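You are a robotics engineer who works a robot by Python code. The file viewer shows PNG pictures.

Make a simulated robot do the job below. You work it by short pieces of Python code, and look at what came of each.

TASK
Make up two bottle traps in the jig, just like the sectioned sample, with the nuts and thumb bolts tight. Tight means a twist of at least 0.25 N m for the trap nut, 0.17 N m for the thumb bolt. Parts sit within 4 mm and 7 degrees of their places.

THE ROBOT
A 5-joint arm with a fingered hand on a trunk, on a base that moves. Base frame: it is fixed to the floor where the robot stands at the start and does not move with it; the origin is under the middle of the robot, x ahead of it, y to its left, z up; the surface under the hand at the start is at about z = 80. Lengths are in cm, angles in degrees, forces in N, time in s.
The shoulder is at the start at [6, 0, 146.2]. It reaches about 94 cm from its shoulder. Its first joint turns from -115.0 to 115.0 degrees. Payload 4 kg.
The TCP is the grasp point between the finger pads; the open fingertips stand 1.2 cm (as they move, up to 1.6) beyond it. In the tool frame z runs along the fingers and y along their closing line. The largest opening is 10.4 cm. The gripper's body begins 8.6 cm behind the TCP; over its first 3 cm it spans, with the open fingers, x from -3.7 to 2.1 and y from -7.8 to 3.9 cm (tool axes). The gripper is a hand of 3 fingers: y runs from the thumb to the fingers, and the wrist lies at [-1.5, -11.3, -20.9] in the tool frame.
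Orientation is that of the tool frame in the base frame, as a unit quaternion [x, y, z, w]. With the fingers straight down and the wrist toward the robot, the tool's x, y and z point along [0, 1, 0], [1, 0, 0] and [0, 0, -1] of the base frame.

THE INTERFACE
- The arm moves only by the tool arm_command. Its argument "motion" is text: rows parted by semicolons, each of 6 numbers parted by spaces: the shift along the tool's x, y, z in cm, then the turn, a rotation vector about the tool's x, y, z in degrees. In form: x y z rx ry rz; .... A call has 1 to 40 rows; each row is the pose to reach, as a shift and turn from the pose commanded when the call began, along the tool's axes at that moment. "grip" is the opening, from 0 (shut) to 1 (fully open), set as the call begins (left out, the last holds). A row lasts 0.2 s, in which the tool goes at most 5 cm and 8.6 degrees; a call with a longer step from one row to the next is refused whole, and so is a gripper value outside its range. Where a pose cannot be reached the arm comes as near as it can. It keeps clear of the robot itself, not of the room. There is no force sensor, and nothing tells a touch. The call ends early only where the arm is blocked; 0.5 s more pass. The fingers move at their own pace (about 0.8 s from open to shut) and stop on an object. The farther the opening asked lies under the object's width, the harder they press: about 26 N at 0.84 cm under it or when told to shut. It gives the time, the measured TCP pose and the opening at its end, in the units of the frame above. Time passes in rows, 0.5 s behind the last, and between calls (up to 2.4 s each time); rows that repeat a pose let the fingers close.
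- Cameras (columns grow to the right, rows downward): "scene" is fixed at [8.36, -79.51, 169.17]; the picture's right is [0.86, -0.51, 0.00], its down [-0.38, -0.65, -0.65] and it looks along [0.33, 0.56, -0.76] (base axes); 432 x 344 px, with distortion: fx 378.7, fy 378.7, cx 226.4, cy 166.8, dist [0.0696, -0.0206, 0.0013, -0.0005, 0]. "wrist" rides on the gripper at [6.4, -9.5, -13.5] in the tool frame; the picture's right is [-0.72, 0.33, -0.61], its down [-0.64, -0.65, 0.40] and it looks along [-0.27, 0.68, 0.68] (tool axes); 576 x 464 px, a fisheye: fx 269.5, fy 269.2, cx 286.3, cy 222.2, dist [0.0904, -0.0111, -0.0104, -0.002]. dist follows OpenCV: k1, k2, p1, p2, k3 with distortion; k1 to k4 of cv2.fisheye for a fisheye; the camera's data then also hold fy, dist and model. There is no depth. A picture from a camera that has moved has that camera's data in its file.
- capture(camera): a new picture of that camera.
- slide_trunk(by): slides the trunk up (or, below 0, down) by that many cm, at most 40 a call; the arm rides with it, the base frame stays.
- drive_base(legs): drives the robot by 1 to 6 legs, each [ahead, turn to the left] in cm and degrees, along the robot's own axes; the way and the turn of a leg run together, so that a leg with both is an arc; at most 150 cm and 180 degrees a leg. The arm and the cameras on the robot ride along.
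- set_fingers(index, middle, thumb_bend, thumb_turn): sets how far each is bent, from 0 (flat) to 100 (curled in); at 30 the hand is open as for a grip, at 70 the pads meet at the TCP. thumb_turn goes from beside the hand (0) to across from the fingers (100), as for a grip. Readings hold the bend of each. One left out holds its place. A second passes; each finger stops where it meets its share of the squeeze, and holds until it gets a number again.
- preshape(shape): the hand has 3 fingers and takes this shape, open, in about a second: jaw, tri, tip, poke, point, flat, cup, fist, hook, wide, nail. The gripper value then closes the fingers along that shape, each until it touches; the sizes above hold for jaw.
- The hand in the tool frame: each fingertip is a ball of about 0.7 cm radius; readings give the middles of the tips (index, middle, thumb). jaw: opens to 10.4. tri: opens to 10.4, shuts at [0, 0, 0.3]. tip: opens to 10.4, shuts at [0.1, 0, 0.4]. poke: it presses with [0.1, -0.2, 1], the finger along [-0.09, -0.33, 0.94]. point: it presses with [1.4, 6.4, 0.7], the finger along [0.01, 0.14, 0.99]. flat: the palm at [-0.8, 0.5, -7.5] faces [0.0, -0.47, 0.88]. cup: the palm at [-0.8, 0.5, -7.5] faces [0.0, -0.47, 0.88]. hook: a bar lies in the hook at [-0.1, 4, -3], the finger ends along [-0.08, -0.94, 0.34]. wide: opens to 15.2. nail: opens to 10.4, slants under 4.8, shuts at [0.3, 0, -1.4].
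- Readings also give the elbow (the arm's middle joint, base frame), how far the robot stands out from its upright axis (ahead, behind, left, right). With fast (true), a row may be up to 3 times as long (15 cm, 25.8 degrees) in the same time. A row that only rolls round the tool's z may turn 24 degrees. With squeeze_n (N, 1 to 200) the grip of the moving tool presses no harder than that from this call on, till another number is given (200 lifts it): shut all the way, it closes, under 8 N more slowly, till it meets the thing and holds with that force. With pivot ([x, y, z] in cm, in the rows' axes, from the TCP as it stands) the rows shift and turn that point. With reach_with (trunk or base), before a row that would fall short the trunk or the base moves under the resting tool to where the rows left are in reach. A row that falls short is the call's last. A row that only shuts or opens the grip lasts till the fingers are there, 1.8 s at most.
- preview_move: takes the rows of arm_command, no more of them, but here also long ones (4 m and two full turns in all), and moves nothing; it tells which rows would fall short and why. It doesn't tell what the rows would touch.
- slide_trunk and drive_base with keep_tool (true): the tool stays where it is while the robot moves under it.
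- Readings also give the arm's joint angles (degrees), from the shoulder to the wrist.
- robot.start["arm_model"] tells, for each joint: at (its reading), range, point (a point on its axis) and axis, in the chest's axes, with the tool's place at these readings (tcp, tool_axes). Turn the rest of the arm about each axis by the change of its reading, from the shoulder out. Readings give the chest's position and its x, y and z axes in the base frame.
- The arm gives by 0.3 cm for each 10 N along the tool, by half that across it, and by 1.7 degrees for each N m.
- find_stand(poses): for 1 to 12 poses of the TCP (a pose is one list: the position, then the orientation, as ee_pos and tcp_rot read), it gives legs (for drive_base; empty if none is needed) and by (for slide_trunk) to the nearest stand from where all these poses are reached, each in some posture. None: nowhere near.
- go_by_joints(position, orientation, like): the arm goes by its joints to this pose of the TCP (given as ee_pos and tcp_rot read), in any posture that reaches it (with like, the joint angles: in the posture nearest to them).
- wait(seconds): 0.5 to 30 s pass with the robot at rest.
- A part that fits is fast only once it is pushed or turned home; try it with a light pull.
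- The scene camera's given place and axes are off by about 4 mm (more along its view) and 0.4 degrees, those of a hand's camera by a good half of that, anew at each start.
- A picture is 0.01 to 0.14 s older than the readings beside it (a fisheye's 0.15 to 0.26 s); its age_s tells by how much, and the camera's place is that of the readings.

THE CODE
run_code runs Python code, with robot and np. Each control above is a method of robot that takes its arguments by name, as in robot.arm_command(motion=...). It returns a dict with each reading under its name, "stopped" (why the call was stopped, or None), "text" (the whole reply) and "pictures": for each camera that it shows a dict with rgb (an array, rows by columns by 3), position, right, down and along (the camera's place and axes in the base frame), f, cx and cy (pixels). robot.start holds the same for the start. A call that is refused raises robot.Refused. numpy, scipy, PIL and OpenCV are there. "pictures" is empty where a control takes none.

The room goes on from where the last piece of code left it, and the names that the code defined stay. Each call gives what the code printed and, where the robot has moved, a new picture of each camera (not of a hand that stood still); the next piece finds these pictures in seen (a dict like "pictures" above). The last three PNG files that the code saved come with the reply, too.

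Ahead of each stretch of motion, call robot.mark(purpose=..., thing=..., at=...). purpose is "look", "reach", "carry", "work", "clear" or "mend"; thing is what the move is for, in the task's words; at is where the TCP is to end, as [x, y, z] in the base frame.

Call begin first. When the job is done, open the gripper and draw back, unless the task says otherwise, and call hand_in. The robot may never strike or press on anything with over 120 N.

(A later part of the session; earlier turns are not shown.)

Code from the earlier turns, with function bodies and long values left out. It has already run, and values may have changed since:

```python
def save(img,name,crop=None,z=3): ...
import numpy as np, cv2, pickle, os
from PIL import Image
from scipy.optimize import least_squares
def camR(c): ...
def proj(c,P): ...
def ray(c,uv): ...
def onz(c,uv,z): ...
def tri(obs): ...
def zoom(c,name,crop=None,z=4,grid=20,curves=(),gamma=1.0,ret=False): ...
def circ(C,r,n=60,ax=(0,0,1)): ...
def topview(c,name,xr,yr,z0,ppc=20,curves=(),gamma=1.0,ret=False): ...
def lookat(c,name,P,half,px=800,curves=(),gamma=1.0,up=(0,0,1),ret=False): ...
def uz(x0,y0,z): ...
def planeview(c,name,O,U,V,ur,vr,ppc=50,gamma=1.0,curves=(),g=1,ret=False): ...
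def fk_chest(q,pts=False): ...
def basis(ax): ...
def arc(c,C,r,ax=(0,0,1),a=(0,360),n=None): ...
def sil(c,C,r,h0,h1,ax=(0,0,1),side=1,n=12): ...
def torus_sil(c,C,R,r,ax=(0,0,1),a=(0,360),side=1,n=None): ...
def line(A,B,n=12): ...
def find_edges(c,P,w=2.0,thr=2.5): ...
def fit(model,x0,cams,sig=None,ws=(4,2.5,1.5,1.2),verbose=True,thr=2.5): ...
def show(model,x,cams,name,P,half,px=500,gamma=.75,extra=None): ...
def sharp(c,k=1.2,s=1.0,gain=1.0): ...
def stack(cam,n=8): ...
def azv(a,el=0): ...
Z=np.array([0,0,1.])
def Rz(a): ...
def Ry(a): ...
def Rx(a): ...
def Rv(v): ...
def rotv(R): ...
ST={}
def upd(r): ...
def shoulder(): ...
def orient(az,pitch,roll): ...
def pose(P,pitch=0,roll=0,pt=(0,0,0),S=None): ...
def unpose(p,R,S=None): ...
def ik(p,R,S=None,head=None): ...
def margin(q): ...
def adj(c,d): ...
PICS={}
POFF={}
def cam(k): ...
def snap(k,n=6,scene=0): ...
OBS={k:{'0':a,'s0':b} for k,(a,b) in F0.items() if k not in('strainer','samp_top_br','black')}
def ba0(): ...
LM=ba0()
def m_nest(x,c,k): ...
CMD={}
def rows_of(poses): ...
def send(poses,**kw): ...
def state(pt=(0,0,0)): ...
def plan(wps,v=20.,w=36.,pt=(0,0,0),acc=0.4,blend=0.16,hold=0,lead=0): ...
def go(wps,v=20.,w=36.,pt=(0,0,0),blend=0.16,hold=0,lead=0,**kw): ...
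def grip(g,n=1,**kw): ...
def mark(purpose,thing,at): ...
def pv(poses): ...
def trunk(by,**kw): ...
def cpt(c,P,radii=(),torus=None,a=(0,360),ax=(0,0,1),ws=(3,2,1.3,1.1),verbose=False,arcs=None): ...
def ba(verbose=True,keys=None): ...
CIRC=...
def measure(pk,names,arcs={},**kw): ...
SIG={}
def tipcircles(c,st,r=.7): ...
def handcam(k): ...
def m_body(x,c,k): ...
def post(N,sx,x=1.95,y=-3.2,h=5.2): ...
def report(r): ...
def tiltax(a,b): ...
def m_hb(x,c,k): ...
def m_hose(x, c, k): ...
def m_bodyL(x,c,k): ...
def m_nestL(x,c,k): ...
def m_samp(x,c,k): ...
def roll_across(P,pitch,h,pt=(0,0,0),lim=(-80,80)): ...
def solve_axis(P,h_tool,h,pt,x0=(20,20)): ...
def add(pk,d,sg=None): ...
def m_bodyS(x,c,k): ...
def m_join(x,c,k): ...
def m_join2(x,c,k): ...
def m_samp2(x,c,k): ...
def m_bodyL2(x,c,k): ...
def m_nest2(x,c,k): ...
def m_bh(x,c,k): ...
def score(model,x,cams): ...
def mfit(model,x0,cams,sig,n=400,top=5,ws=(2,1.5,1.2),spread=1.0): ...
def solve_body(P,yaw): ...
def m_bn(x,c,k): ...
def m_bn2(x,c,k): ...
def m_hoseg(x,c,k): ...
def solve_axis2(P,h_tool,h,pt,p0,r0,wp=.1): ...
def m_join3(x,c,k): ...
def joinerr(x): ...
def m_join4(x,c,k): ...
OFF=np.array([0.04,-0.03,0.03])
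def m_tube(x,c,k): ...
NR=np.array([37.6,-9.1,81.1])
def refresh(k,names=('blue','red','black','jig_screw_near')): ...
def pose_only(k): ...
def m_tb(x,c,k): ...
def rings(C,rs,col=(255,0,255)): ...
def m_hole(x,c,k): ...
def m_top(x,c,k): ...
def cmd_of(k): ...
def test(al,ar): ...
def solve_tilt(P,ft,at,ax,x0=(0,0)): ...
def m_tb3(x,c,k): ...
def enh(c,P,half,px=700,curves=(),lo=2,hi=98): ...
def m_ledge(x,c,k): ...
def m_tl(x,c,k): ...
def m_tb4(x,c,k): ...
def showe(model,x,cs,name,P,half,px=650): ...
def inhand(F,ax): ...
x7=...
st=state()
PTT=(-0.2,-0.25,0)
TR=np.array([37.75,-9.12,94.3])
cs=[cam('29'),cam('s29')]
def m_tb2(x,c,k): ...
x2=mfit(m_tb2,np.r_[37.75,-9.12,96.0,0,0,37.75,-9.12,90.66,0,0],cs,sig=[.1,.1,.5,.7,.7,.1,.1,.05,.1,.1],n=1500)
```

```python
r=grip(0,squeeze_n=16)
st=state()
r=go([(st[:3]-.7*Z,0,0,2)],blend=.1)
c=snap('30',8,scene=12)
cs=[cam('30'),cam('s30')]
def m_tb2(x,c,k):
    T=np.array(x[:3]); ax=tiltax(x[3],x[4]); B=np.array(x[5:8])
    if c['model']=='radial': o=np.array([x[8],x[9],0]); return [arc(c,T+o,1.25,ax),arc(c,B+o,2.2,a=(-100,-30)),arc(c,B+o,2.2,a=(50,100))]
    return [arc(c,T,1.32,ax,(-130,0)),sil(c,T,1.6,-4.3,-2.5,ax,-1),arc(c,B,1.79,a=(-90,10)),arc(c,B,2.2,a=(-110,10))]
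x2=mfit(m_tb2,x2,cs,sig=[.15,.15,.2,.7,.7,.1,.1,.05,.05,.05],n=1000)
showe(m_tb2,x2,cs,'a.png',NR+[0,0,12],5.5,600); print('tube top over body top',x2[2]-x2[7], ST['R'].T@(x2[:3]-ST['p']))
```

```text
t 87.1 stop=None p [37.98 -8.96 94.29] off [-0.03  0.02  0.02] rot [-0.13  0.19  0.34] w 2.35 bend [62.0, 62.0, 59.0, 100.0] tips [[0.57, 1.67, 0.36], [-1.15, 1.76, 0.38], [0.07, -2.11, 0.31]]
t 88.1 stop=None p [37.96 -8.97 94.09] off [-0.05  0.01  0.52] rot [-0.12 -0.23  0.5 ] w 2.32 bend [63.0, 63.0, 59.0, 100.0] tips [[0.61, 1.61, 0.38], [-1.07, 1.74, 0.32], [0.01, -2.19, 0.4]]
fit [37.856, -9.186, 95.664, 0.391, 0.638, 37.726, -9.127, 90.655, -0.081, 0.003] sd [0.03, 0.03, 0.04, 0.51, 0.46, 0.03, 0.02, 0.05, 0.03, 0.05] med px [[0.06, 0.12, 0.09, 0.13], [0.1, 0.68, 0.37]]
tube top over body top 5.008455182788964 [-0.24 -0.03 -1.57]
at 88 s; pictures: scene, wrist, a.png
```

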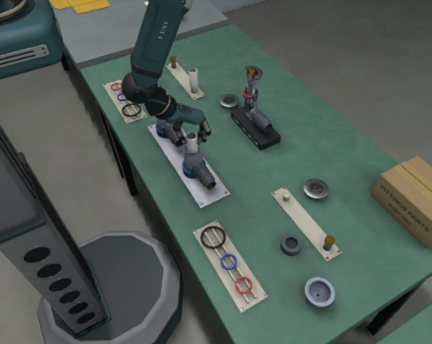

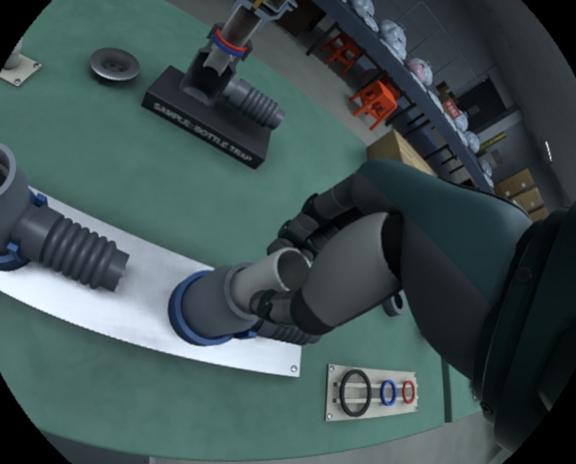

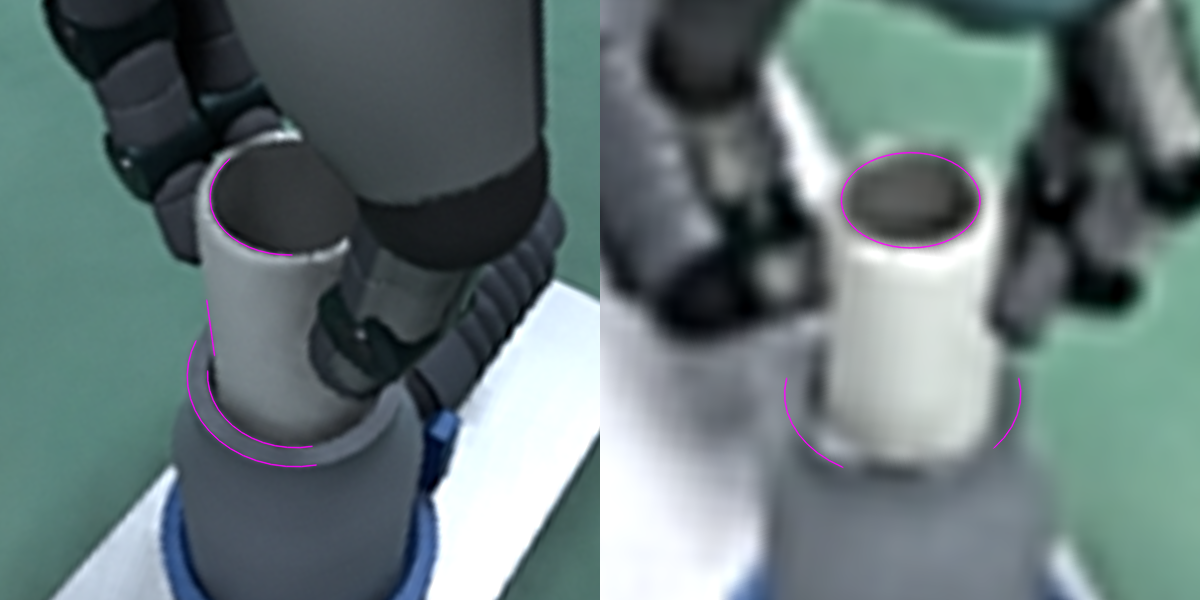

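```python
st=state()
mark('clear','right inlet tube',(36.5,-14,100))
r=go([(st[:3]+.5*Z,0,0,4),(st[:3]+5.2*Z,0,0),((36.5,-15,100),0,-5)],lead=2,grip=.55)
r=robot.preshape(shape='tip'); report(r)
def m_rail(x,c,k):
    xc,hw,w,zt,zb=x; y0,y1=((29.9,32.5),(-38.6,-36.6))[k>=2]; o=[]
    for s_ in (-1,1):
        o+=[line((xc+s_*hw-w/2,y0,zt),(xc+s_*hw-w/2,y1,zt),6),line((xc+s_*hw+w/2,y0,zt),(xc+s_*hw+w/2,y1,zt),6)]
    return o
ims=[topview(sharp(cam(k),.8),None,(26.5,36),(21,47),81.0,ppc=45,gamma=.9,ret=True) for k in ('10','11')]
Image.fromarray(np.vstack(ims)).save('a.png')
ims=[topview(sharp(cam(k),.8),None,(26.5,36),(-53,-27),81.0,ppc=45,gamma=.9,ret=True) for k in ('1','2')]
Image.fromarray(np.vstack(ims)).save('b.png')
print(LM['blue'],LM['red'],LM['black'],LM['ringb_screw_fl'])
```

```text
t 91.2 stop=None p [ 36.58 -14.93 100.03] off [0.08 0.07 0.03] rot [ 0.15  0.3  -0.15] w 5.55 bend [48.0, 48.0, 50.0, 100.0] tips [[0.56, 3.59, 0.48], [-1.07, 3.58, 0.27], [-0.04, -3.63, 0.32]]
t 92.1 stop=None p [ 36.58 -14.92 100.03] off [0.08 0.08 0.03] rot [ 0.15  0.3  -0.15] w 9.61 bend [31.0, 91.0, 33.0, 98.0] tips [[-0.04, 5.7, 0.26], [-0.91, -0.43, -4.31], [0.03, -5.9, 0.18]]
[ 31.13 -41.09  81.41] [ 31.13 -48.05  81.38] [ 31.15 -32.86  81.47] [ 34.38 -28.65  80.51]
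at 92 s; pictures: scene, wrist, a.png, b.png
```

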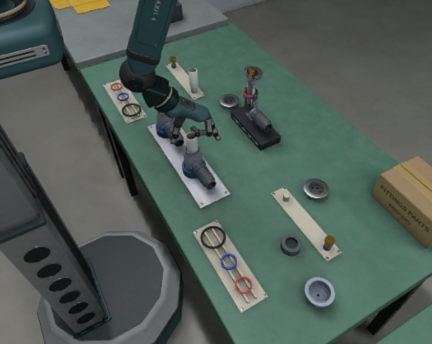

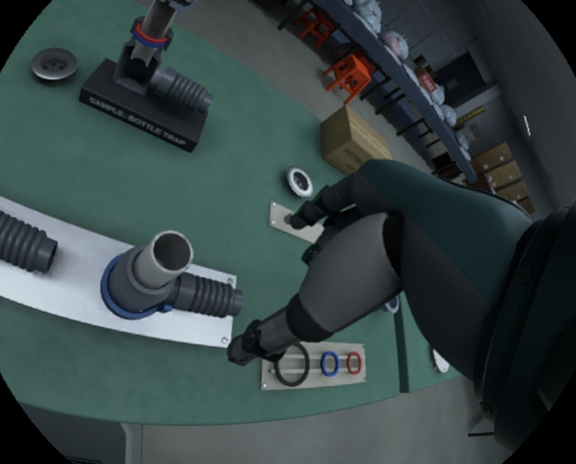

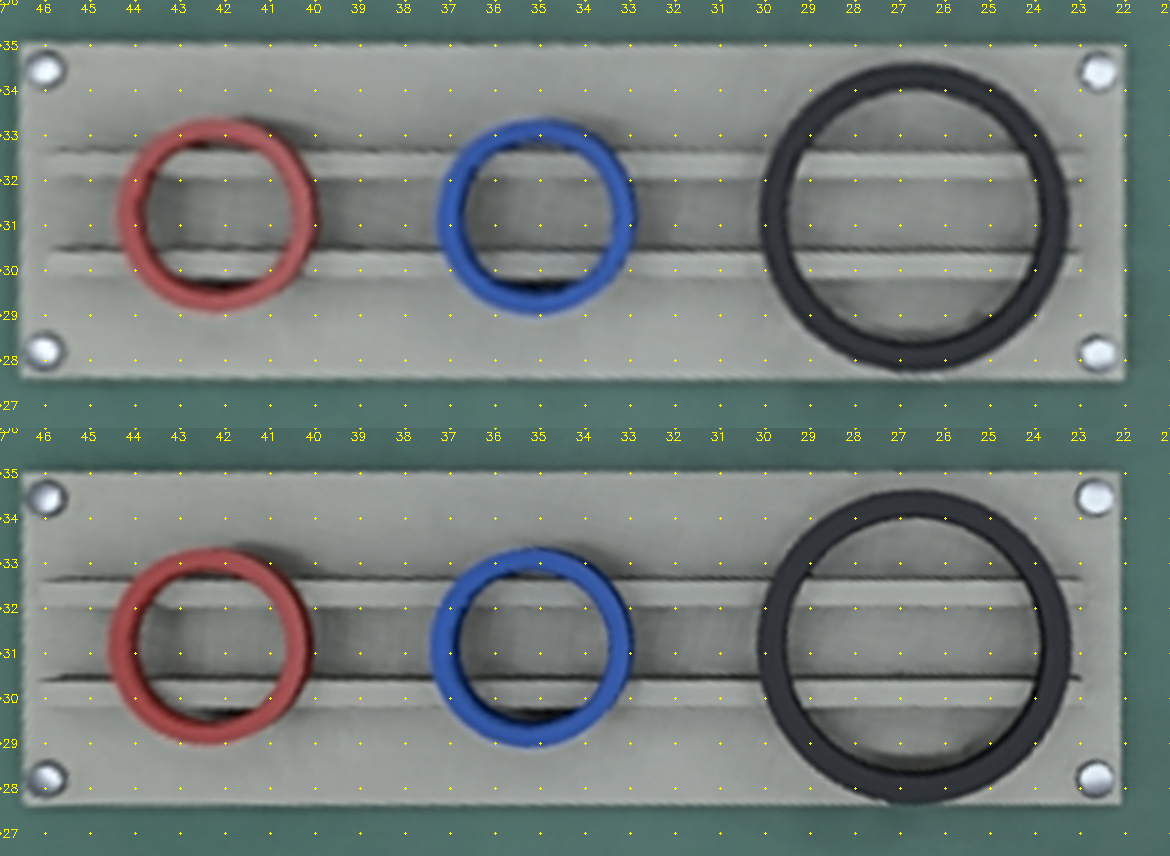

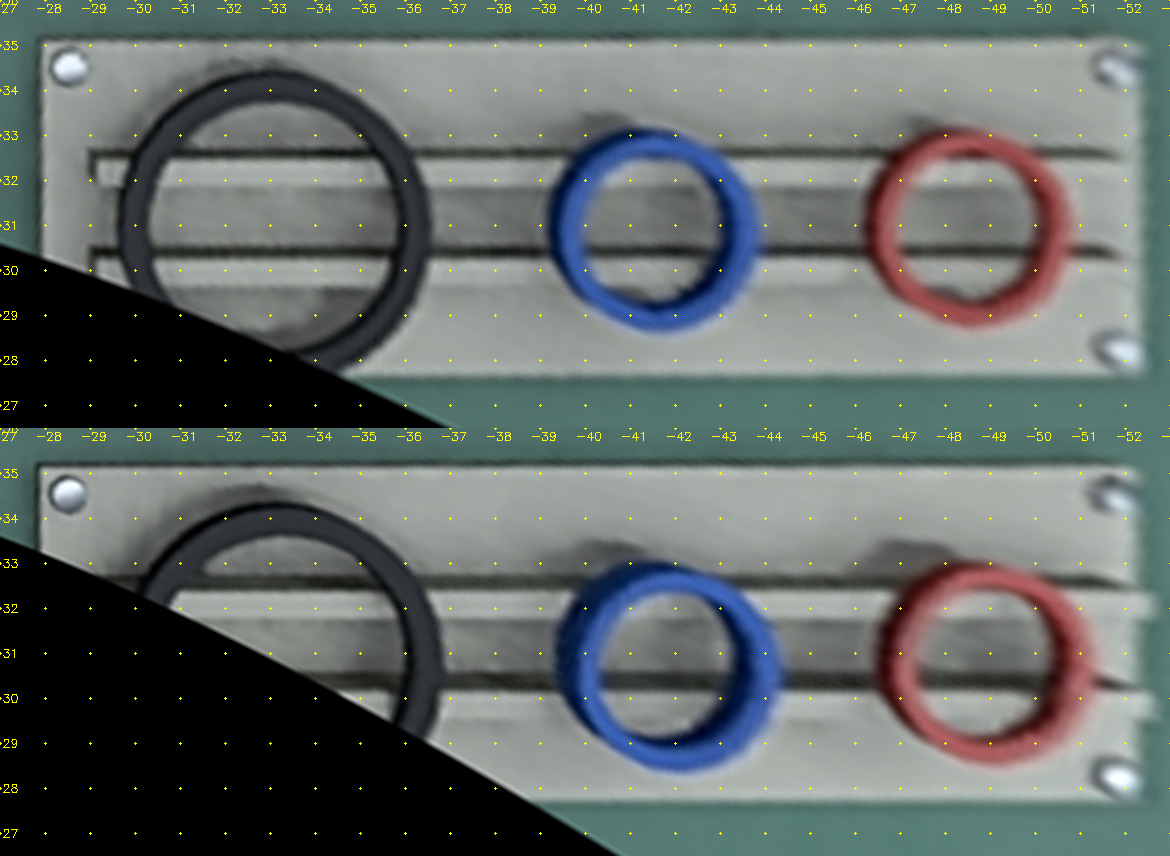

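```python
def level_line(P,az,pt,el=0,x0=None):
    """pitch and roll that give the closing line this azimuth; el>0: fingers lower than thumb"""
    t=azv(az,-el); a0=unpose(*pose(P,0,0,pt))[0]
    S=least_squares(lambda v:pose(P,v[0],v[1],pt)[1][:,1]-t,x0 if x0 is not None else [0,-(az-a0)*1.2]); assert S.cost<1e-6,S.cost
    return S.x
PTR=(0,-0.15,0.2)
RB=np.r_[LM['blue'][:2],81.42]
v=level_line(RB,-34,PTR); print(v,ik(*pose(RB,*v,PTR)),pose(RB,*v,PTR)[1][:,2])
mark('reach','right blue sealing ring',RB)
r=go([((33,-30,94),v[0]*.6,v[1]*.7),(RB-OFF+[0,0,6],*v),(RB-OFF+[0,0,2.2],*v,8)],pt=PTR,grip=.62,squeeze_n=4)
c=snap('31',8)
def m_ring(R,r,h,arcs=((-150,20),)):
    def m(x,c,k):
        C=np.array(x[:3]); ax=tiltax(x[3],x[4]); o=[]
        for a in arcs:
            for sd in (1,-1):
                P=torus_sil(c,C,R,r,ax,a,sd); P0=arc(c,C,R,ax,a); n=(P-P0)/r
                o.append(P+np.outer(np.tanh(3*n@ax),ax)*(h/2-r))
        return o
    return m
mb=m_ring(1.92,.26,.64)
xr=mfit(mb,np.r_[RB,0,0],[c],sig=[.25,.25,.1,.01,.01])
showe(mb,xr,[c],'a.png',RB+[0,0,1],5.5,700)
```

```text
[ -4.16 -30.47] [ 57.89  98.6   83.06 -42.83 -30.47] [-0.19 -0.28 -0.94]
t 95.0 stop=None p [ 31.25 -41.07  83.65] off [-0.    0.02 -0.13] rot [-0.03  0.18  0.04] w 6.40 bend [45.0, 93.0, 45.0, 100.0] tips [[0.06, 3.95, 0.45], [-0.82, -0.44, -4.64], [-0.01, -3.97, 0.27]]
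fit [31.082, -40.944, 81.435, 0.0, -0.0] sd [0.03, 0.08, 0.08, 0.01, 0.01] med px [[0.51, 0.15]]
at 95 s; pictures: scene, wrist, a.png
```

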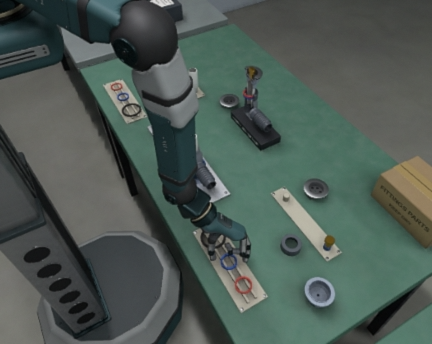

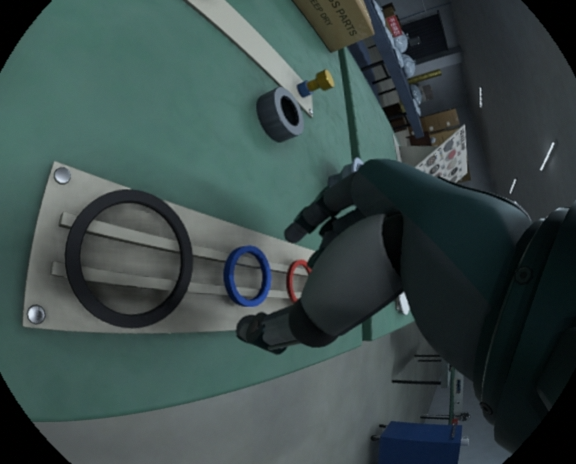

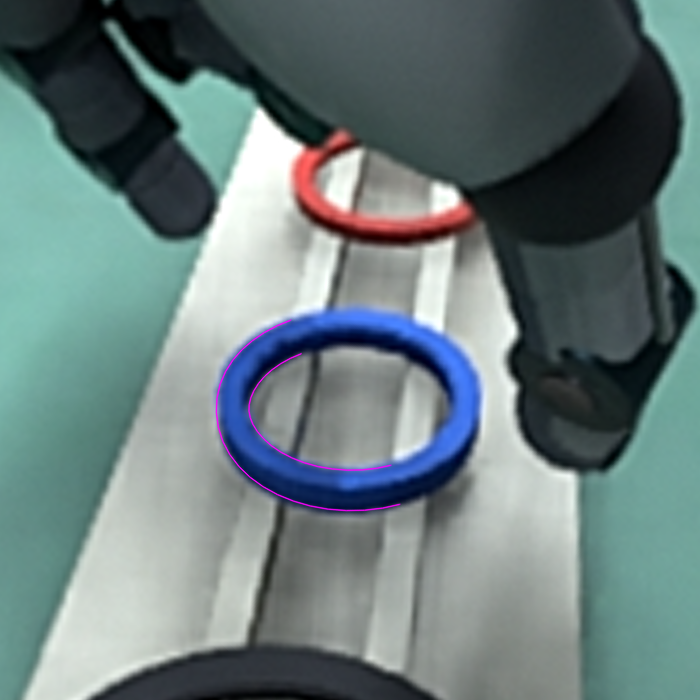

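```python
for n in LM:
    if 'screw' in n: CIRC.setdefault(n,dict(radii=(.45,)))
def cptm(c,n,arcs=None):
    P=LM[n]; v=P-c['position']; v/=np.linalg.norm(v); e1=np.cross(v,[0.3,0.1,1.]); e1/=np.linalg.norm(e1); e2=np.cross(v,e1); kw=CIRC[n]; AR=arcs or [(0,360)]
    if 'torus' in kw:
        m=lambda x,c,k:[torus_sil(c,P+x[0]*e1+x[1]*e2,x[2],x[3],Z,a_,sd) for sd in (1,-1) for a_ in AR]; x0=[0,0,*kw['torus']]; sg=[.2,.2,.03,.03]
    else:
        m=lambda x,c,k:[arc(c,P+x[0]*e1+x[1]*e2,r,Z,a_) for r in x[2:] for a_ in AR]; x0=[0,0,*kw['radii']]; sg=[.2,.2]+[.03]*len(kw['radii'])
    x=mfit(m,x0,[c],sg,n=200,top=3)
    return proj(c,P+x[0]*e1+x[1]*e2)[0],m(x,c,0)
CIRC['black']=dict(torus=(3.08,.32)); CIRC['blue']=CIRC['blueL']=dict(torus=(1.91,.27)); CIRC['nut_top']=dict(radii=(1.68,))
def track(k,names,arcs={}):
    cv=[]
    for n in names:
        uv,cs=cptm(cam(k),n,arcs.get(n)); OBS.setdefault(n,{})[k]=uv; SIG[n]=.25; cv+=cs
    return cv
cv=track('31',['blue','black','ringb_screw_fl','ringb_screw_nl','nut_top'])
cv2_=track('21',['nut_top','tubeb_screw_nl','tubeb_screw_fl'])
add('31',{}); ba()
print(LM['blue'],LM['red'],LM['black'],LM['ringb_screw_fl'],LM['nut_top'])
c=handcam('31'); 
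mb=m_ring(1.92,.26,.64,((0,360),))
xr=mfit(mb,np.r_[LM['blue'],0,0],[c],sig=[.25,.25,.05,.01,.01])
zoom(sharp(cam('31')),'a.png',(20,60,340,350),3,grid=0,curves=cv)
```

```text
fit [-0.049, 0.081, 1.926, 0.32] sd [0.01, 0.01, 0.01, 0.01] med px [[0.22, 0.09]]
fit [-0.083, 0.099, 3.055, 0.339] sd [0.01, 0.01, 0.0, 0.0] med px [[0.1, 0.12]]
fit [-0.072, 0.109, 0.438] sd [0.01, 0.01, 0.0] med px [[0.06]]
fit [-0.026, -0.051, 0.406] sd [0.01, 0.01, 0.0] med px [[0.16]]
fit [-0.108, 0.16, 1.627] sd [0.02, 0.01, 0.01] med px [[0.06]]
fit [-0.098, 0.083, 1.636] sd [0.01, 0.01, 0.01] med px [[0.07]]
fit [-0.025, -0.015, 0.411] sd [0.01, 0.01, 0.01] med px [[0.19]]
fit [-0.005, 0.096, 0.453] sd [0.01, 0.01, 0.01] med px [[0.09]]
cal [-0.28 -0.08 -0.05  0.04  0.04  0.16  0.06 -0.17  0.07  0.01 -0.18 -0.4 ] sd [0.08 0.08 0.08 0.07 0.08 0.1  0.11 0.11 0.1  0.21 0.22 0.2 ] cost 78.9 n 212
 poff 0 [-0.1   0.04 -0.02  0.04  0.05  0.05]
 poff 1 [-0.07 -0.15 -0.02 -0.11  0.03 -0.1 ]
 poff 10 [-0.12  0.04 -0.02  0.04  0.06 -0.02]
 poff 12 [ 0.13 -0.14  0.01 -0.14 -0.1  -0.  ]
 poff 13 [-0.   -0.06 -0.08  0.01  0.06 -0.1 ]
 poff 14 [-0.01  0.08 -0.03 -0.01 -0.04  0.12]
 poff 17 [-0.01  0.08  0.23  0.08  0.14  0.08]
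 poff 18 [-0.08  0.13  0.11  0.07  0.01 -0.08]
 poff 19 [-0.06  0.02 -0.05  0.03 -0.02  0.05]
 poff 2 [ 0.03 -0.03 -0.06 -0.05 -0.01  0.04]
 poff 20 [ 0.06 -0.09 -0.16 -0.08 -0.06 -0.02]
 poff 21 [-0.03  0.05  0.04  0.03 -0.03 -0.07]
 poff 3 [-0.05  0.11  0.02  0.03 -0.07 -0.13]
 poff 31 [-0.01  0.01  0.07  0.09 -0.   -0.01]
 poff 4 [ 0.06 -0.03 -0.   -0.03 -0.04  0.04]
 poff 5 [-0.02 -0.02 -0.02  0.02  0.09  0.08]
 poff 7 [ 0.05  0.07 -0.09  0.12 -0.    0.01]
 poff 8 [ 0.09 -0.02 -0.01 -0.03 -0.07  0.04]
 poff 9 [ 0.06 -0.11  0.07 -0.08  0.01  0.06]
 big 0 {}
 big s0 {'samp_bot_r': [-1.1, 0.1], 'tubebL_screw_nr': [0.1, 0.5]}
 big 1 {}
 big 5 {}
 big 3 {}
 big 8 {}
 big 9 {}
 big 17 {}
 big 18 {}
 big 19 {}
 big 20 {}
 big 31 {}
 big 21 {}
 big 4 {}
 big 2 {}
 big 7 {}
 big 10 {'samp_top_bl': [1.2, 0.0]}
 big 12 {}
 big 13 {}
 big 14 {}
 big s5 {}
[ 31.12 -41.14  81.33] [ 31.12 -48.08  81.3 ] [ 31.14 -32.87  81.4 ] [ 34.34 -28.68  80.4 ] [ 47.68 -45.    82.12]
fit [31.112, -41.075, 81.321, 0.0, -0.0] sd [0.01, 0.04, 0.04, 0.01, 0.01] med px [[0.35, 0.35]]
at 95 s; pictures: a.png
```

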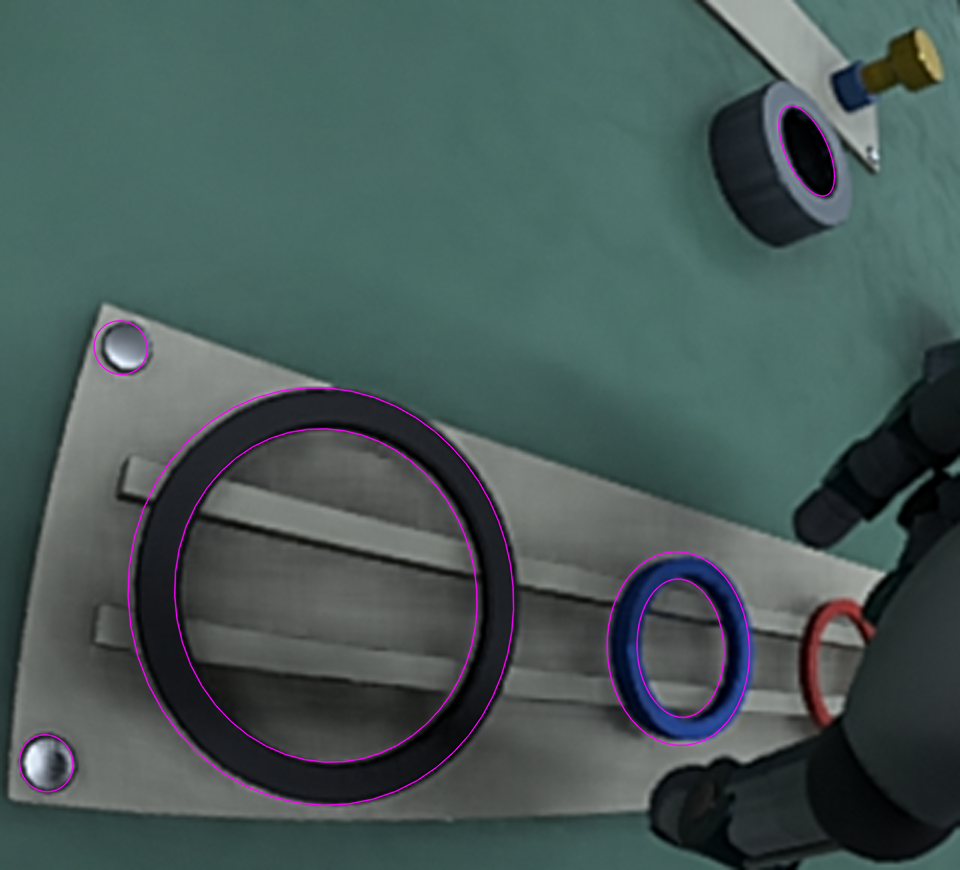

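```python
RB=np.array([31.11,-41.1,81.33])
r=go([(RB+[0,0,.03],*v)],v=6,pt=PTR,blend=.1,grip=.56)
r=grip(0,squeeze_n=4)
c=snap('32',6)
mb=m_ring(1.92,.26,.64,((-110,40),))
xr=mfit(mb,np.r_[RB,0,0],[c],sig=[.25,.25,.05,3,3])
showe(mb,xr,[c],'a.png',RB+[0,0,.5],4.5,700); print(ST['R'].T@(xr[:3]-ST['p']))
```

```text
t 96.1 stop=None p [ 31.22 -41.04  81.64] off [-0.05  0.09  0.09] rot [ 0.08 -0.02  0.07] w 5.76 bend [47.0, 93.0, 48.0, 100.0] tips [[-0.02, 3.61, 0.39], [-0.82, -0.44, -4.64], [0.0, -3.74, 0.29]]
t 96.8 stop=None p [ 31.22 -41.02  81.66] off [-0.05  0.11  0.11] rot [ 0.08 -0.02  0.07] w 4.58 bend [53.0, 93.0, 51.0, 100.0] tips [[0.03, 2.91, 0.46], [-0.82, -0.44, -4.64], [0.01, -3.07, 0.25]]
fit [31.155, -41.397, 81.351, -1.143, -0.651] sd [0.02, 0.07, 0.05, 0.96, 1.92] med px [[0.28, 0.67]]
[-0.23  0.16  0.41]
at 97 s; pictures: scene, wrist, a.png
```

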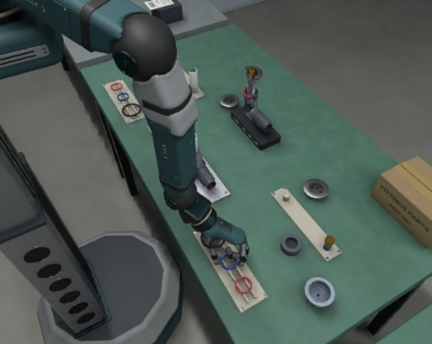

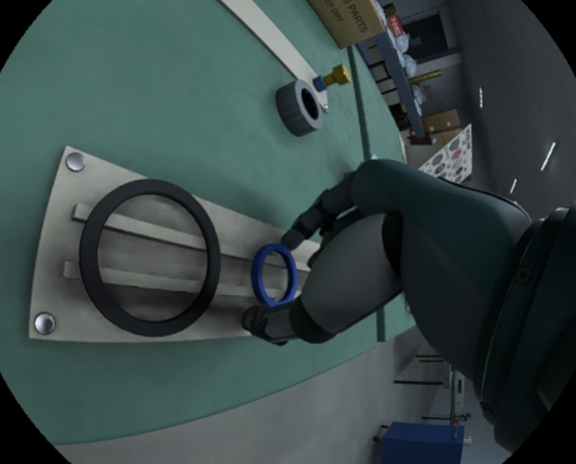

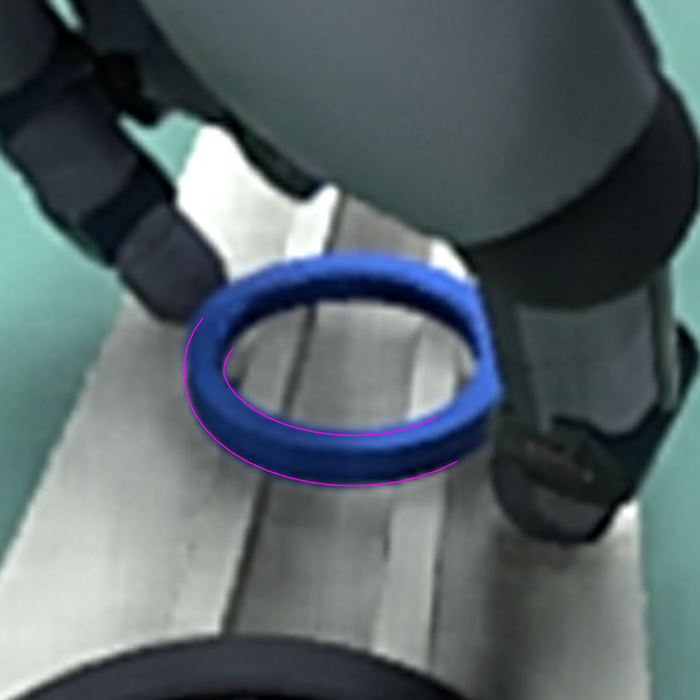

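```python
r=grip(0,n=3,squeeze_n=5)
c=snap('33',6)
xr=mfit(mb,np.r_[RB,0,0],[c],sig=[.25,.25,.05,3,3])
showe(mb,xr,[c],'a.png',RB+[0,0,.5],4.5,700); print(ST['R'].T@(xr[:3]-ST['p']))
```

```text
t 97.9 stop=None p [ 31.24 -40.99  81.69] off [-0.03  0.14  0.14] rot [-0.04 -0.08 -0.02] w 3.56 bend [56.0, 96.0, 55.0, 100.0] tips [[-0.06, 2.56, 0.4], [-0.87, -0.32, -5.23], [-0.03, -2.87, 0.25]]
fit [31.256, -41.439, 81.351, -0.28, -1.381] sd [0.03, 0.08, 0.05, 1.02, 1.81] med px [[0.98, 0.14]]
[-0.23  0.26  0.44]
at 98 s; pictures: scene, wrist, a.png
```

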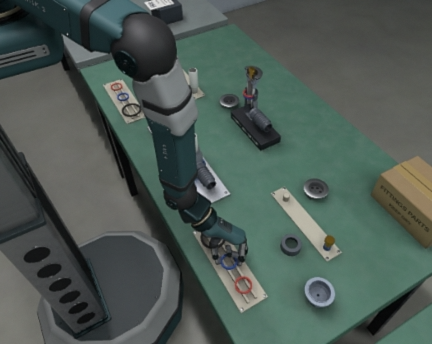

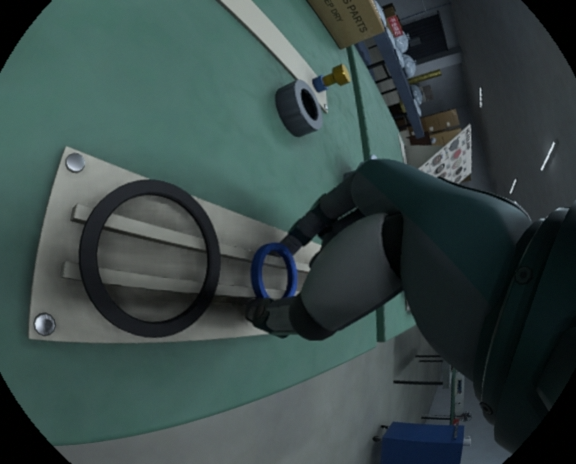

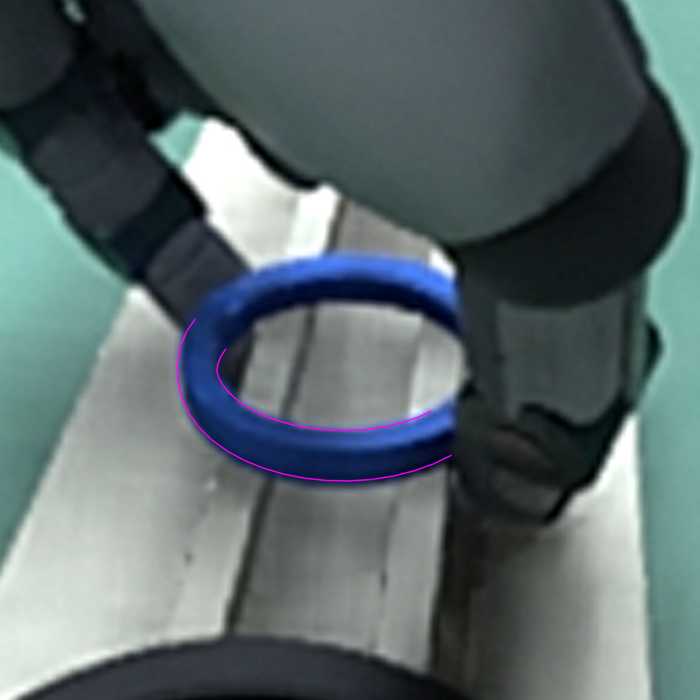

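```python
for k in ('32','33'):
    track(k,['black','ringb_screw_fl','ringb_screw_nl','nut_top']); pose_only(k)
    print('world shift',camR(PICS[k]).T@POFF[k][3:],camR(PICS[k]).T@POFF[k][:3])
def m_ring2(arcs):
    def m(x,c,k):
        C=np.array(x[:3]); ax=tiltax(x[3],x[4]); Ro,Ri,h=x[5:8]; o=[]; R=(Ro+Ri)/2; r=(Ro-Ri)/2
        for a in arcs:
            for sd in (1,-1):
                P=torus_sil(c,C,R,r,ax,a,sd); P0=arc(c,C,R,ax,a); n=(P-P0)/r
                o.append(P+np.outer(np.tanh(3*n@ax),ax)*(h/2-r+x[8]*(np.abs(n@ax))))
        return o
    return m
mf=m_ring2(((0,360),))
xb_=fit(mf,np.r_[LM['blue'],0,0,2.18,1.66,.64,0],[cam('31'),cam('1'),cam('2')],sig=[.1,.1,.1,.01,.01,.1,.1,.2,.001],ws=(2,1.5,1.2))
mg=m_ring2(((-180,60),))
for k in ('32','33'):
    c=cam(k); xr=mfit(mg,np.r_[RB,0,0,xb_[5:]],[c],sig=[.25,.25,.3,3,3,.001,.001,.001,.001])
    c2=handcam(k); st=PICS[k]['st']; Xc=camR(c)@(xr[:3]-c['position']); print('in hand',st['R'].T@(c2['position']+camR(c2).T@Xc-st['p']))
zoom(sharp(handcam('33')),'a.png',(225,215,325,345),7,grid=0,gamma=.6,curves=tipcircles(handcam('33'),PICS['33']['st'])[::2])
```

```text
fit [0.127, -0.113, 3.095, 0.345] sd [0.0, 0.0, 0.0, 0.0] med px [[0.17, 0.16]]
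fit [0.129, -0.059, 0.448] sd [0.01, 0.01, 0.0] med px [[0.11]]
fit [0.116, 0.057, 0.4] sd [0.01, 0.01, 0.0] med px [[0.2]]
fit [0.13, -0.187, 1.634] sd [0.02, 0.01, 0.01] med px [[0.13]]
poff 32 [-0.   -0.01  0.02 -0.22 -0.01  0.07] res 0.51
world shift [ 0.03  0.08 -0.22] [ 0.01 -0.01 -0.01]
fit [0.11, -0.081, 3.104, 0.346] sd [0.0, 0.0, 0.0, 0.0] med px [[0.19, 0.15]]
fit [0.084, -0.101, 0.399] sd [0.01, 0.01, 0.0] med px [[0.14]]
fit [0.099, 0.056, 0.407] sd [0.01, 0.01, 0.0] med px [[0.22]]
fit [0.118, -0.18, 1.637] sd [0.02, 0.01, 0.01] med px [[0.18]]
poff 33 [ 0.01  0.05 -0.02 -0.23 -0.01  0.09] res 0.89
world shift [ 0.03  0.07 -0.24] [-0.06 -0.    0.01]
Traceback (most recent call last):
  File "code70", line 15, in <module>
    xb_=fit(mf,np.r_[LM['blue'],0,0,2.18,1.66,.64,0],[cam('31'),cam('1'),cam('2')],sig=[.1,.1,.1,.01,.01,.1,.1,.2,.001],ws=(2,1.5,1.2))
  File "code70", line 11, in m
    o.append(P+np.outer(np.tanh(3*n@ax),ax)*(h/2-r+x[8]*(np.abs(n@ax))))
               ~~~~~~~~~~~~~~~~~~~~~~~~~~~~^^~~~~~~~~~~~~~~~~~~~~~~~~~~
ValueError: operands could not be broadcast together with shapes (51,3) (51,)
at 98 s; pictures: none, as the robot has not moved
```

```python
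def ring_curves(c,C,ax,Ro,Ri,h,arcs,cr=.15):
    """outer and inner outline of a ring of rounded box section"""
    o=[]; R=(Ro+Ri)/2; a_=(Ro-Ri)/2-cr; b_=h/2-cr
    for a in arcs:
        P0=arc(c,C,R,ax,a); rad=(P0-C)/R
        for sd in (1,-1):
            n=(torus_sil(c,C,R,1.,ax,a,sd)-P0)
            o.append(P0+cr*n+rad*(a_*np.tanh(5*(n*rad).sum(1)))[:,None]+np.outer(b_*np.tanh(5*n@ax),ax))
    return o
mf=lambda x,c,k:ring_curves(c,np.array(x[:3]),Z,x[3],x[4],x[5],((0,360),))
xb_=fit(mf,np.r_[LM['blue'],2.18,1.66,.64],[cam('31'),cam('1'),cam('2')],sig=[.1,.1,.1,.1,.1,.2],ws=(2,1.5,1.2))
xr_=fit(mf,np.r_[LM['redL'],2.18,1.66,.5],[cam('10'),cam('11'),cam('12')],sig=[.1,.1,.1,.1,.1,.2],ws=(2,1.5,1.2))
xbl=fit(mf,np.r_[LM['blueL'],2.18,1.66,.64],[cam('10'),cam('11'),cam('12')],sig=[.1,.1,.1,.1,.1,.2],ws=(2,1.5,1.2))
xk_=fit(mf,np.r_[LM['black'],3.4,2.75,.5],[cam('31'),cam('32'),cam('7'),cam('3')],sig=[.1,.1,.1,.1,.1,.2],ws=(2,1.5,1.2))
BLUE=xb_[3:6]
mg=lambda x,c,k:ring_curves(c,np.array(x[:3]),tiltax(x[3],x[4]),*BLUE,((-180,50),))
for k in ('32','33'):
    c=cam(k); xr=mfit(mg,np.r_[RB,0,0],[c],sig=[.25,.25,.3,3,3])
    c2=handcam(k); st=PICS[k]['st']; Xc=camR(c)@(xr[:3]-c['position']); print('in hand',st['R'].T@(c2['position']+camR(c2).T@Xc-st['p']))
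zoom(sharp(handcam('33')),'a.png',(225,215,325,345),7,grid=0,gamma=.6,curves=tipcircles(handcam('33'),PICS['33']['st'])[::2])
```

```text
fit [31.113, -41.09, 81.433, 2.147, 1.658, 0.621] sd [0.01, 0.02, 0.02, 0.01, 0.01, 0.03] med px [[0.24, 0.23], [0.11, 0.16], [0.82, 0.86]]
fit [31.269, 41.989, 81.241, 2.122, 1.707, 0.839] sd [0.01, 0.02, 0.04, 0.01, 0.01, 0.04] med px [[0.31, 0.26], [0.14, 0.24], [0.27, 0.32]]
fit [31.251, 34.997, 81.144, 2.164, 1.685, 0.65] sd [0.01, 0.01, 0.02, 0.01, 0.01, 0.04] med px [[0.16, 0.32], [0.67, 0.54], [0.16, 0.19]]
fit [31.146, -32.882, 81.36, 3.406, 2.741, 0.448] sd [0.0, 0.01, 0.01, 0.01, 0.01, 0.02] med px [[0.15, 0.11], [0.17, 0.21], [0.15, 0.23], [0.11, 0.21]]
fit [31.144, -41.084, 81.4, -0.42, 0.756] sd [0.03, 0.12, 0.1, 0.74, 0.53] med px [[0.17, 0.14]]
in hand [-0.16 -0.01  0.1 ]
fit [31.218, -41.073, 81.402, 0.024, 0.485] sd [0.04, 0.14, 0.12, 0.82, 0.57] med px [[0.17, 0.18]]
in hand [-0.12  0.03  0.11]
at 98 s; pictures: a.png
```

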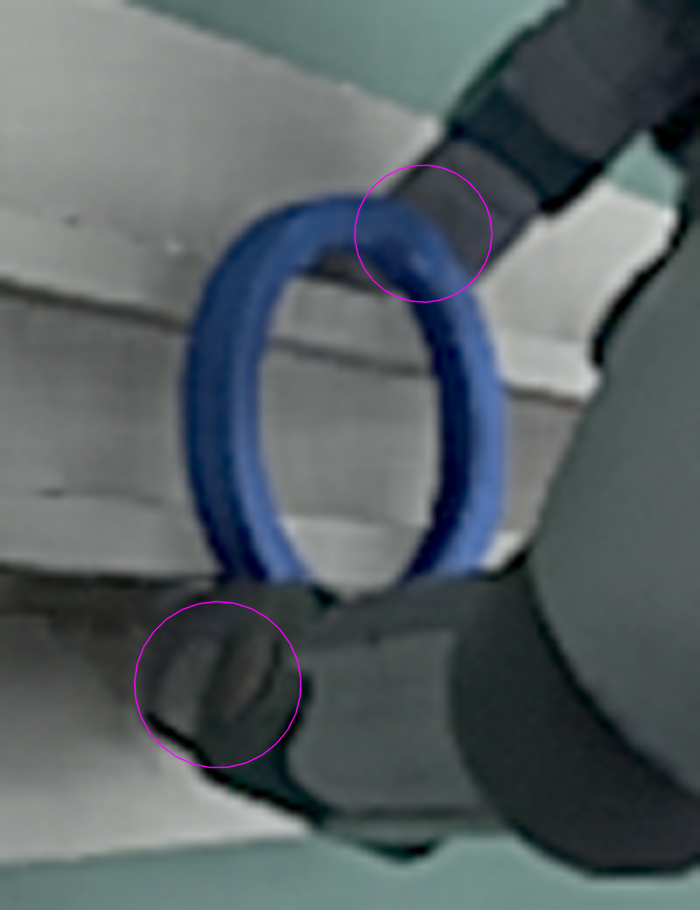

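```python
rt=np.array([-.12,0,.11]); st=state(rt)
TR=np.array([37.73,-9.14,95.6])
mark('carry','right blue sealing ring',(37.7,-9.1,93.3))
r=go([(st[:3]+[0,0,2],*v,6),(st[:3]+[1,5,13],*v),(TR+[0,0,2.6],*v),(TR+[0,0,1.1],*v,6)],pt=rt)
c=snap('34',8,scene=12)
cs=[cam('34'),cam('s34')]
showe(None,None,cs,'a.png',TR+[0,0,0],5,650)
```

```text
t 101.7 stop=None p [37.8  -8.89 96.71] off [ 0.09  0.1  -0.05] rot [ 0.15 -0.08 -0.19] w 3.36 bend [56.0, 97.0, 56.0, 100.0] tips [[-0.06, 2.56, 0.4], [-0.88, -0.3, -5.34], [-0.03, -2.87, 0.25]]
at 102 s; pictures: scene, wrist, a.png
```

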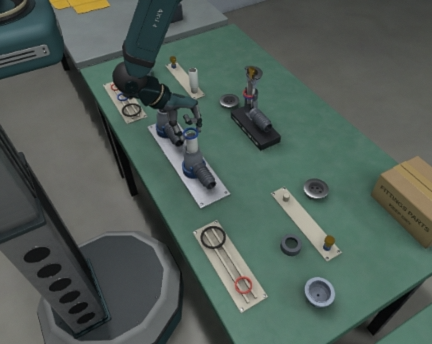

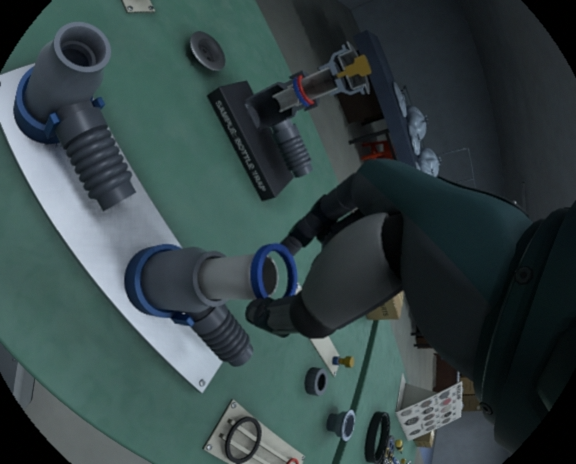

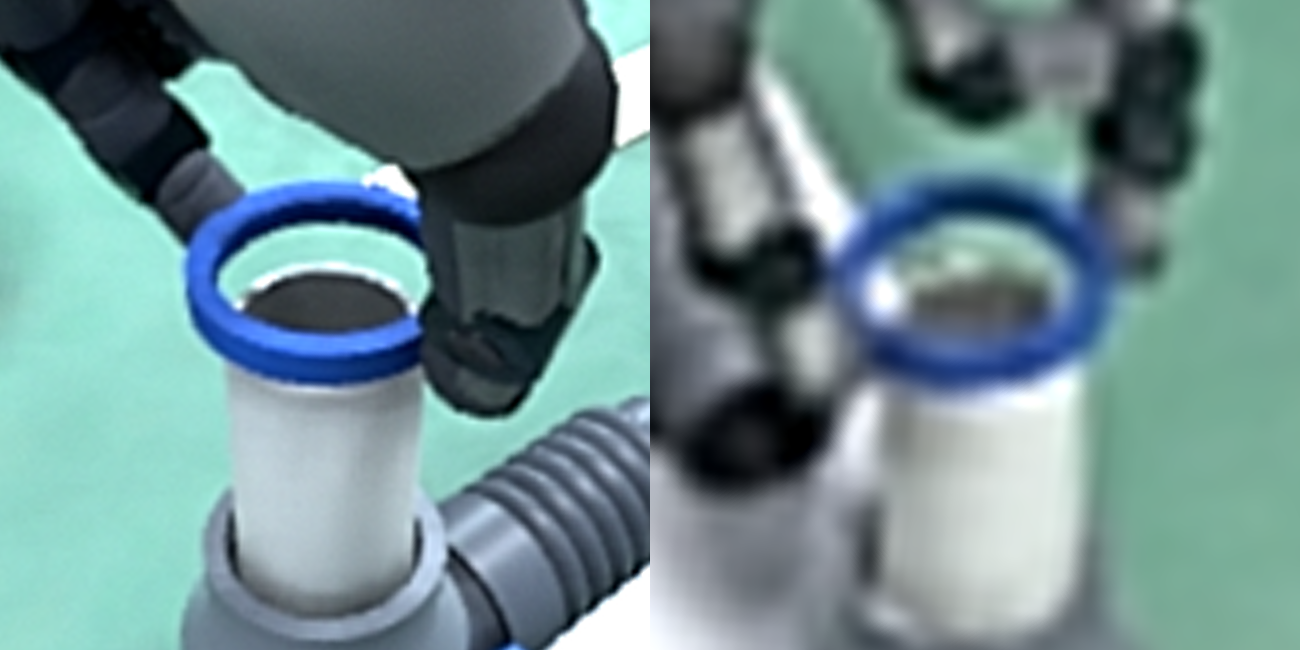

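```python
def mk_rt(dim):
    def m(x,c,k):
        C=np.array(x[:3]); ax=tiltax(x[3],x[4]); T=np.array(x[5:8])
        if c['model']=='radial':
            o=np.array([x[8],x[9],0]); return ring_curves(c,C+o,ax,*dim,((-50,50),(125,235)))+ring_curves(c,C+o,ax,*dim,((50,125),))[1:]+[sil(c,T+o,1.62,-4,-1.8,side=1),sil(c,T+o,1.62,-4,-1.8,side=-1)]
        return ring_curves(c,C,ax,*dim,((-190,40),))+[arc(c,T,1.32,a=(135,230)),sil(c,T,1.6,-4.3,-1.2,side=-1),sil(c,T,1.6,-4.3,-2,side=1),arc(c,T-5*Z,2.2,a=(-80,80))]
    return m
m_rt=mk_rt(BLUE)
x=mfit(m_rt,np.r_[ST['p']+ST['R']@rt,0,0,TR,0,0],cs,sig=[.2,.2,.15,3,3,.15,.15,.08,.15,.15],n=1500)
showe(m_rt,x,cs,'a.png',TR,4.5,650); print('err',x[:3]-x[5:8])
```

```text
fit [37.617, -9.124, 96.639, -0.123, 0.377, 37.725, -9.154, 95.624, -0.026, -0.162] sd [0.05, 0.03, 0.05, 0.43, 0.54, 0.03, 0.02, 0.03, 0.04, 0.07] med px [[0.18, 0.16, 0.11, 0.09, 0.59, 0.23], [0.14, 0.55, 0.33, 0.12, 0.14, 0.09, 0.28]]
err [-0.11  0.03  1.01]
at 102 s; pictures: a.png
```

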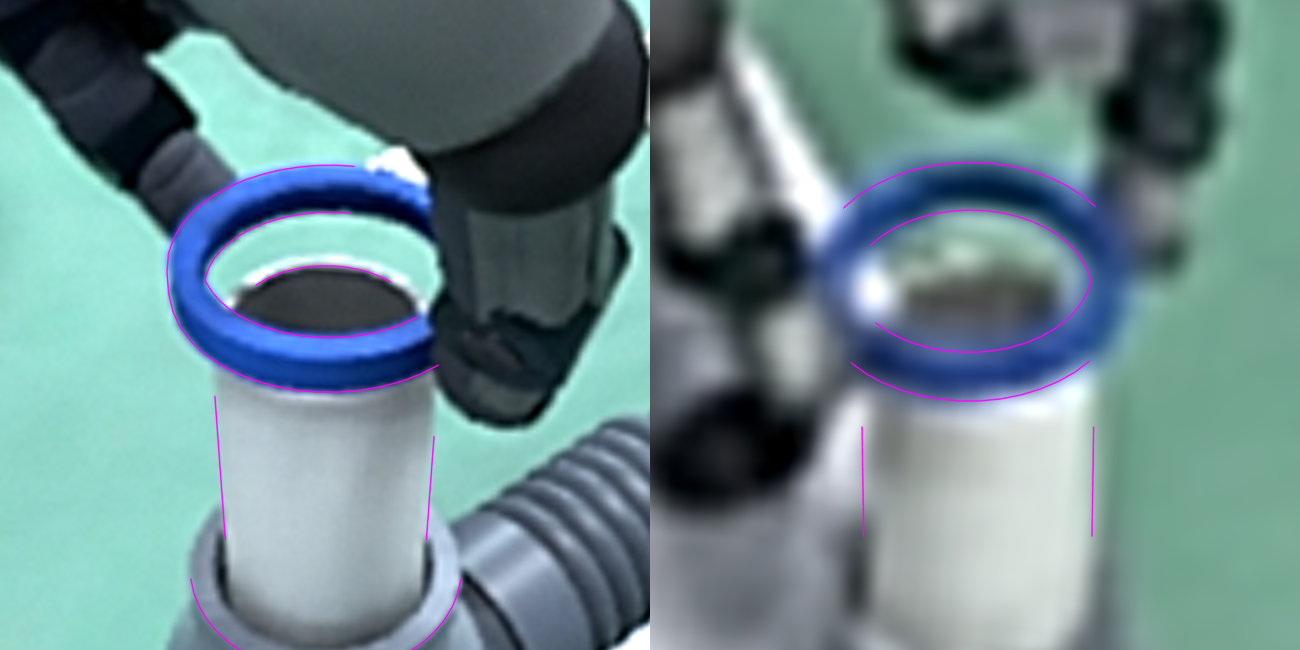

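```python
st=state(); Q=st[:3]+[.1,-.03,0]
r=go([(Q-.5*Z,*v,2),(Q-1.6*Z,*v,2)],blend=.1)
c=snap('35',6,scene=8)
cs=[cam('35'),cam('s35')]
showe(None,None,cs,'a.png',TR,5,550)
```

```text
t 103.1 stop=None p [37.86 -8.93 95.17] off [0.05 0.09 0.01] rot [ 0.16 -0.24 -0.16] w 3.36 bend [56.0, 97.0, 56.0, 100.0] tips [[-0.06, 2.56, 0.4], [-0.88, -0.3, -5.34], [-0.03, -2.87, 0.25]]
at 103 s; pictures: scene, wrist, a.png
```

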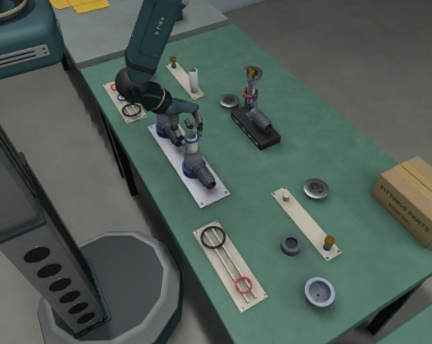

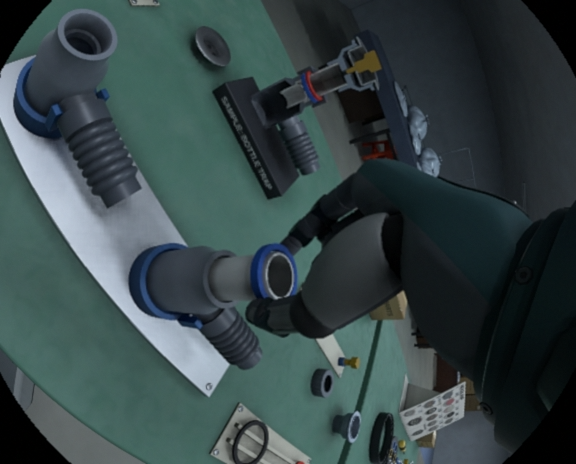

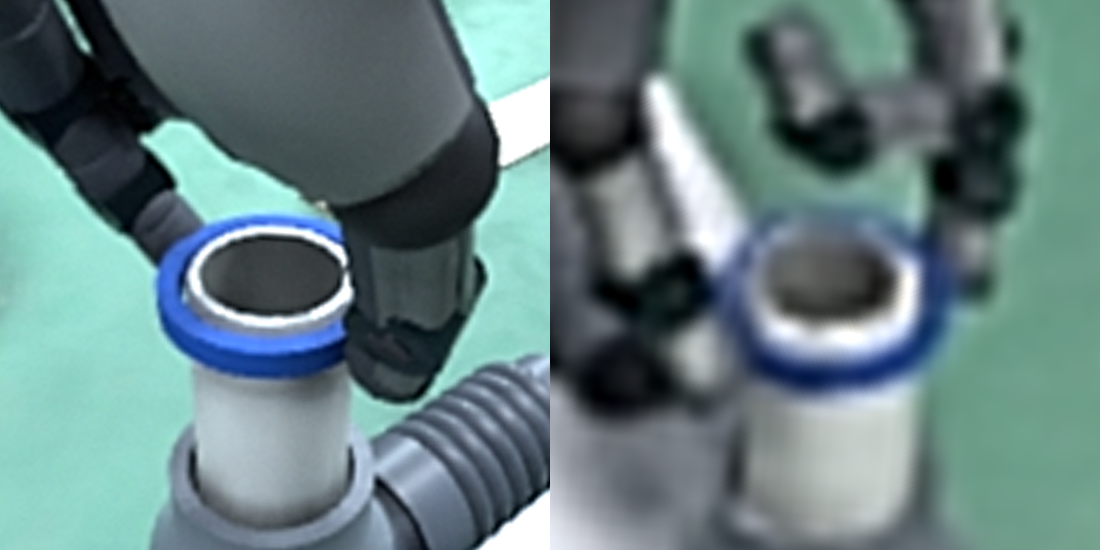

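```python
st=state()
r=go([(st[:3]-1.7*Z,*v,4)],blend=.1)
RR=np.array([31.12,-48.06,81.33]); v2=level_line(RR,-35,PTR); print(v2)
st=state(PTR)
mark('reach','right red slip ring',RR)
r=go([(st[:3]+5.3*Z,*v,14),((36,-22,98),*v),(RR+[0,1,7],*v2),(RR+[0,0,1.8],*v2,8)],pt=PTR,grip=.58,lead=3)
v=v2
c=snap('36',8,scene=8)
RED=(2.14,1.68,.5)
mr=lambda x,c,k:ring_curves(c,np.array(x[:3]),Z,*x[3:6],((0,360),))
xr=mfit(mr,np.r_[RR,RED],[c],sig=[.25,.25,.1,.02,.02,.05])
Image.fromarray(np.hstack([enh(c,RR,4.5,550,curves=mr(xr,c,0))[1],enh(cam('s36'),TR-3*Z,5,550)[1]])).save('a.png')
print(ST['R'].T@(xr[:3]-ST['p']))
```

```text
t 104.2 stop=None p [37.75 -9.04 93.48] off [-0.06 -0.02  0.02] rot [ 0.15 -0.08 -0.2 ] w 3.36 bend [56.0, 97.0, 56.0, 100.0] tips [[-0.06, 2.56, 0.4], [-0.88, -0.3, -5.34], [-0.03, -2.87, 0.25]]
[ -5.29 -34.05]
t 109.7 stop=None p [ 31.38 -48.09  83.38] off [ 0.09 -0.01  0.06] rot [ 0.03 -0.16 -0.02] w 6.36 bend [46.0, 93.0, 45.0, 100.0] tips [[-0.01, 3.75, 0.49], [-0.88, -0.3, -4.64], [0.0, -3.79, 0.29]]
fit [31.097, -48.201, 81.417, 2.141, 1.697, 0.473] sd [0.01, 0.08, 0.07, 0.01, 0.01, 0.02] med px [[0.13, 0.17]]
[ 0.5  -0.17  1.91]
at 110 s; pictures: scene, wrist, a.png
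```

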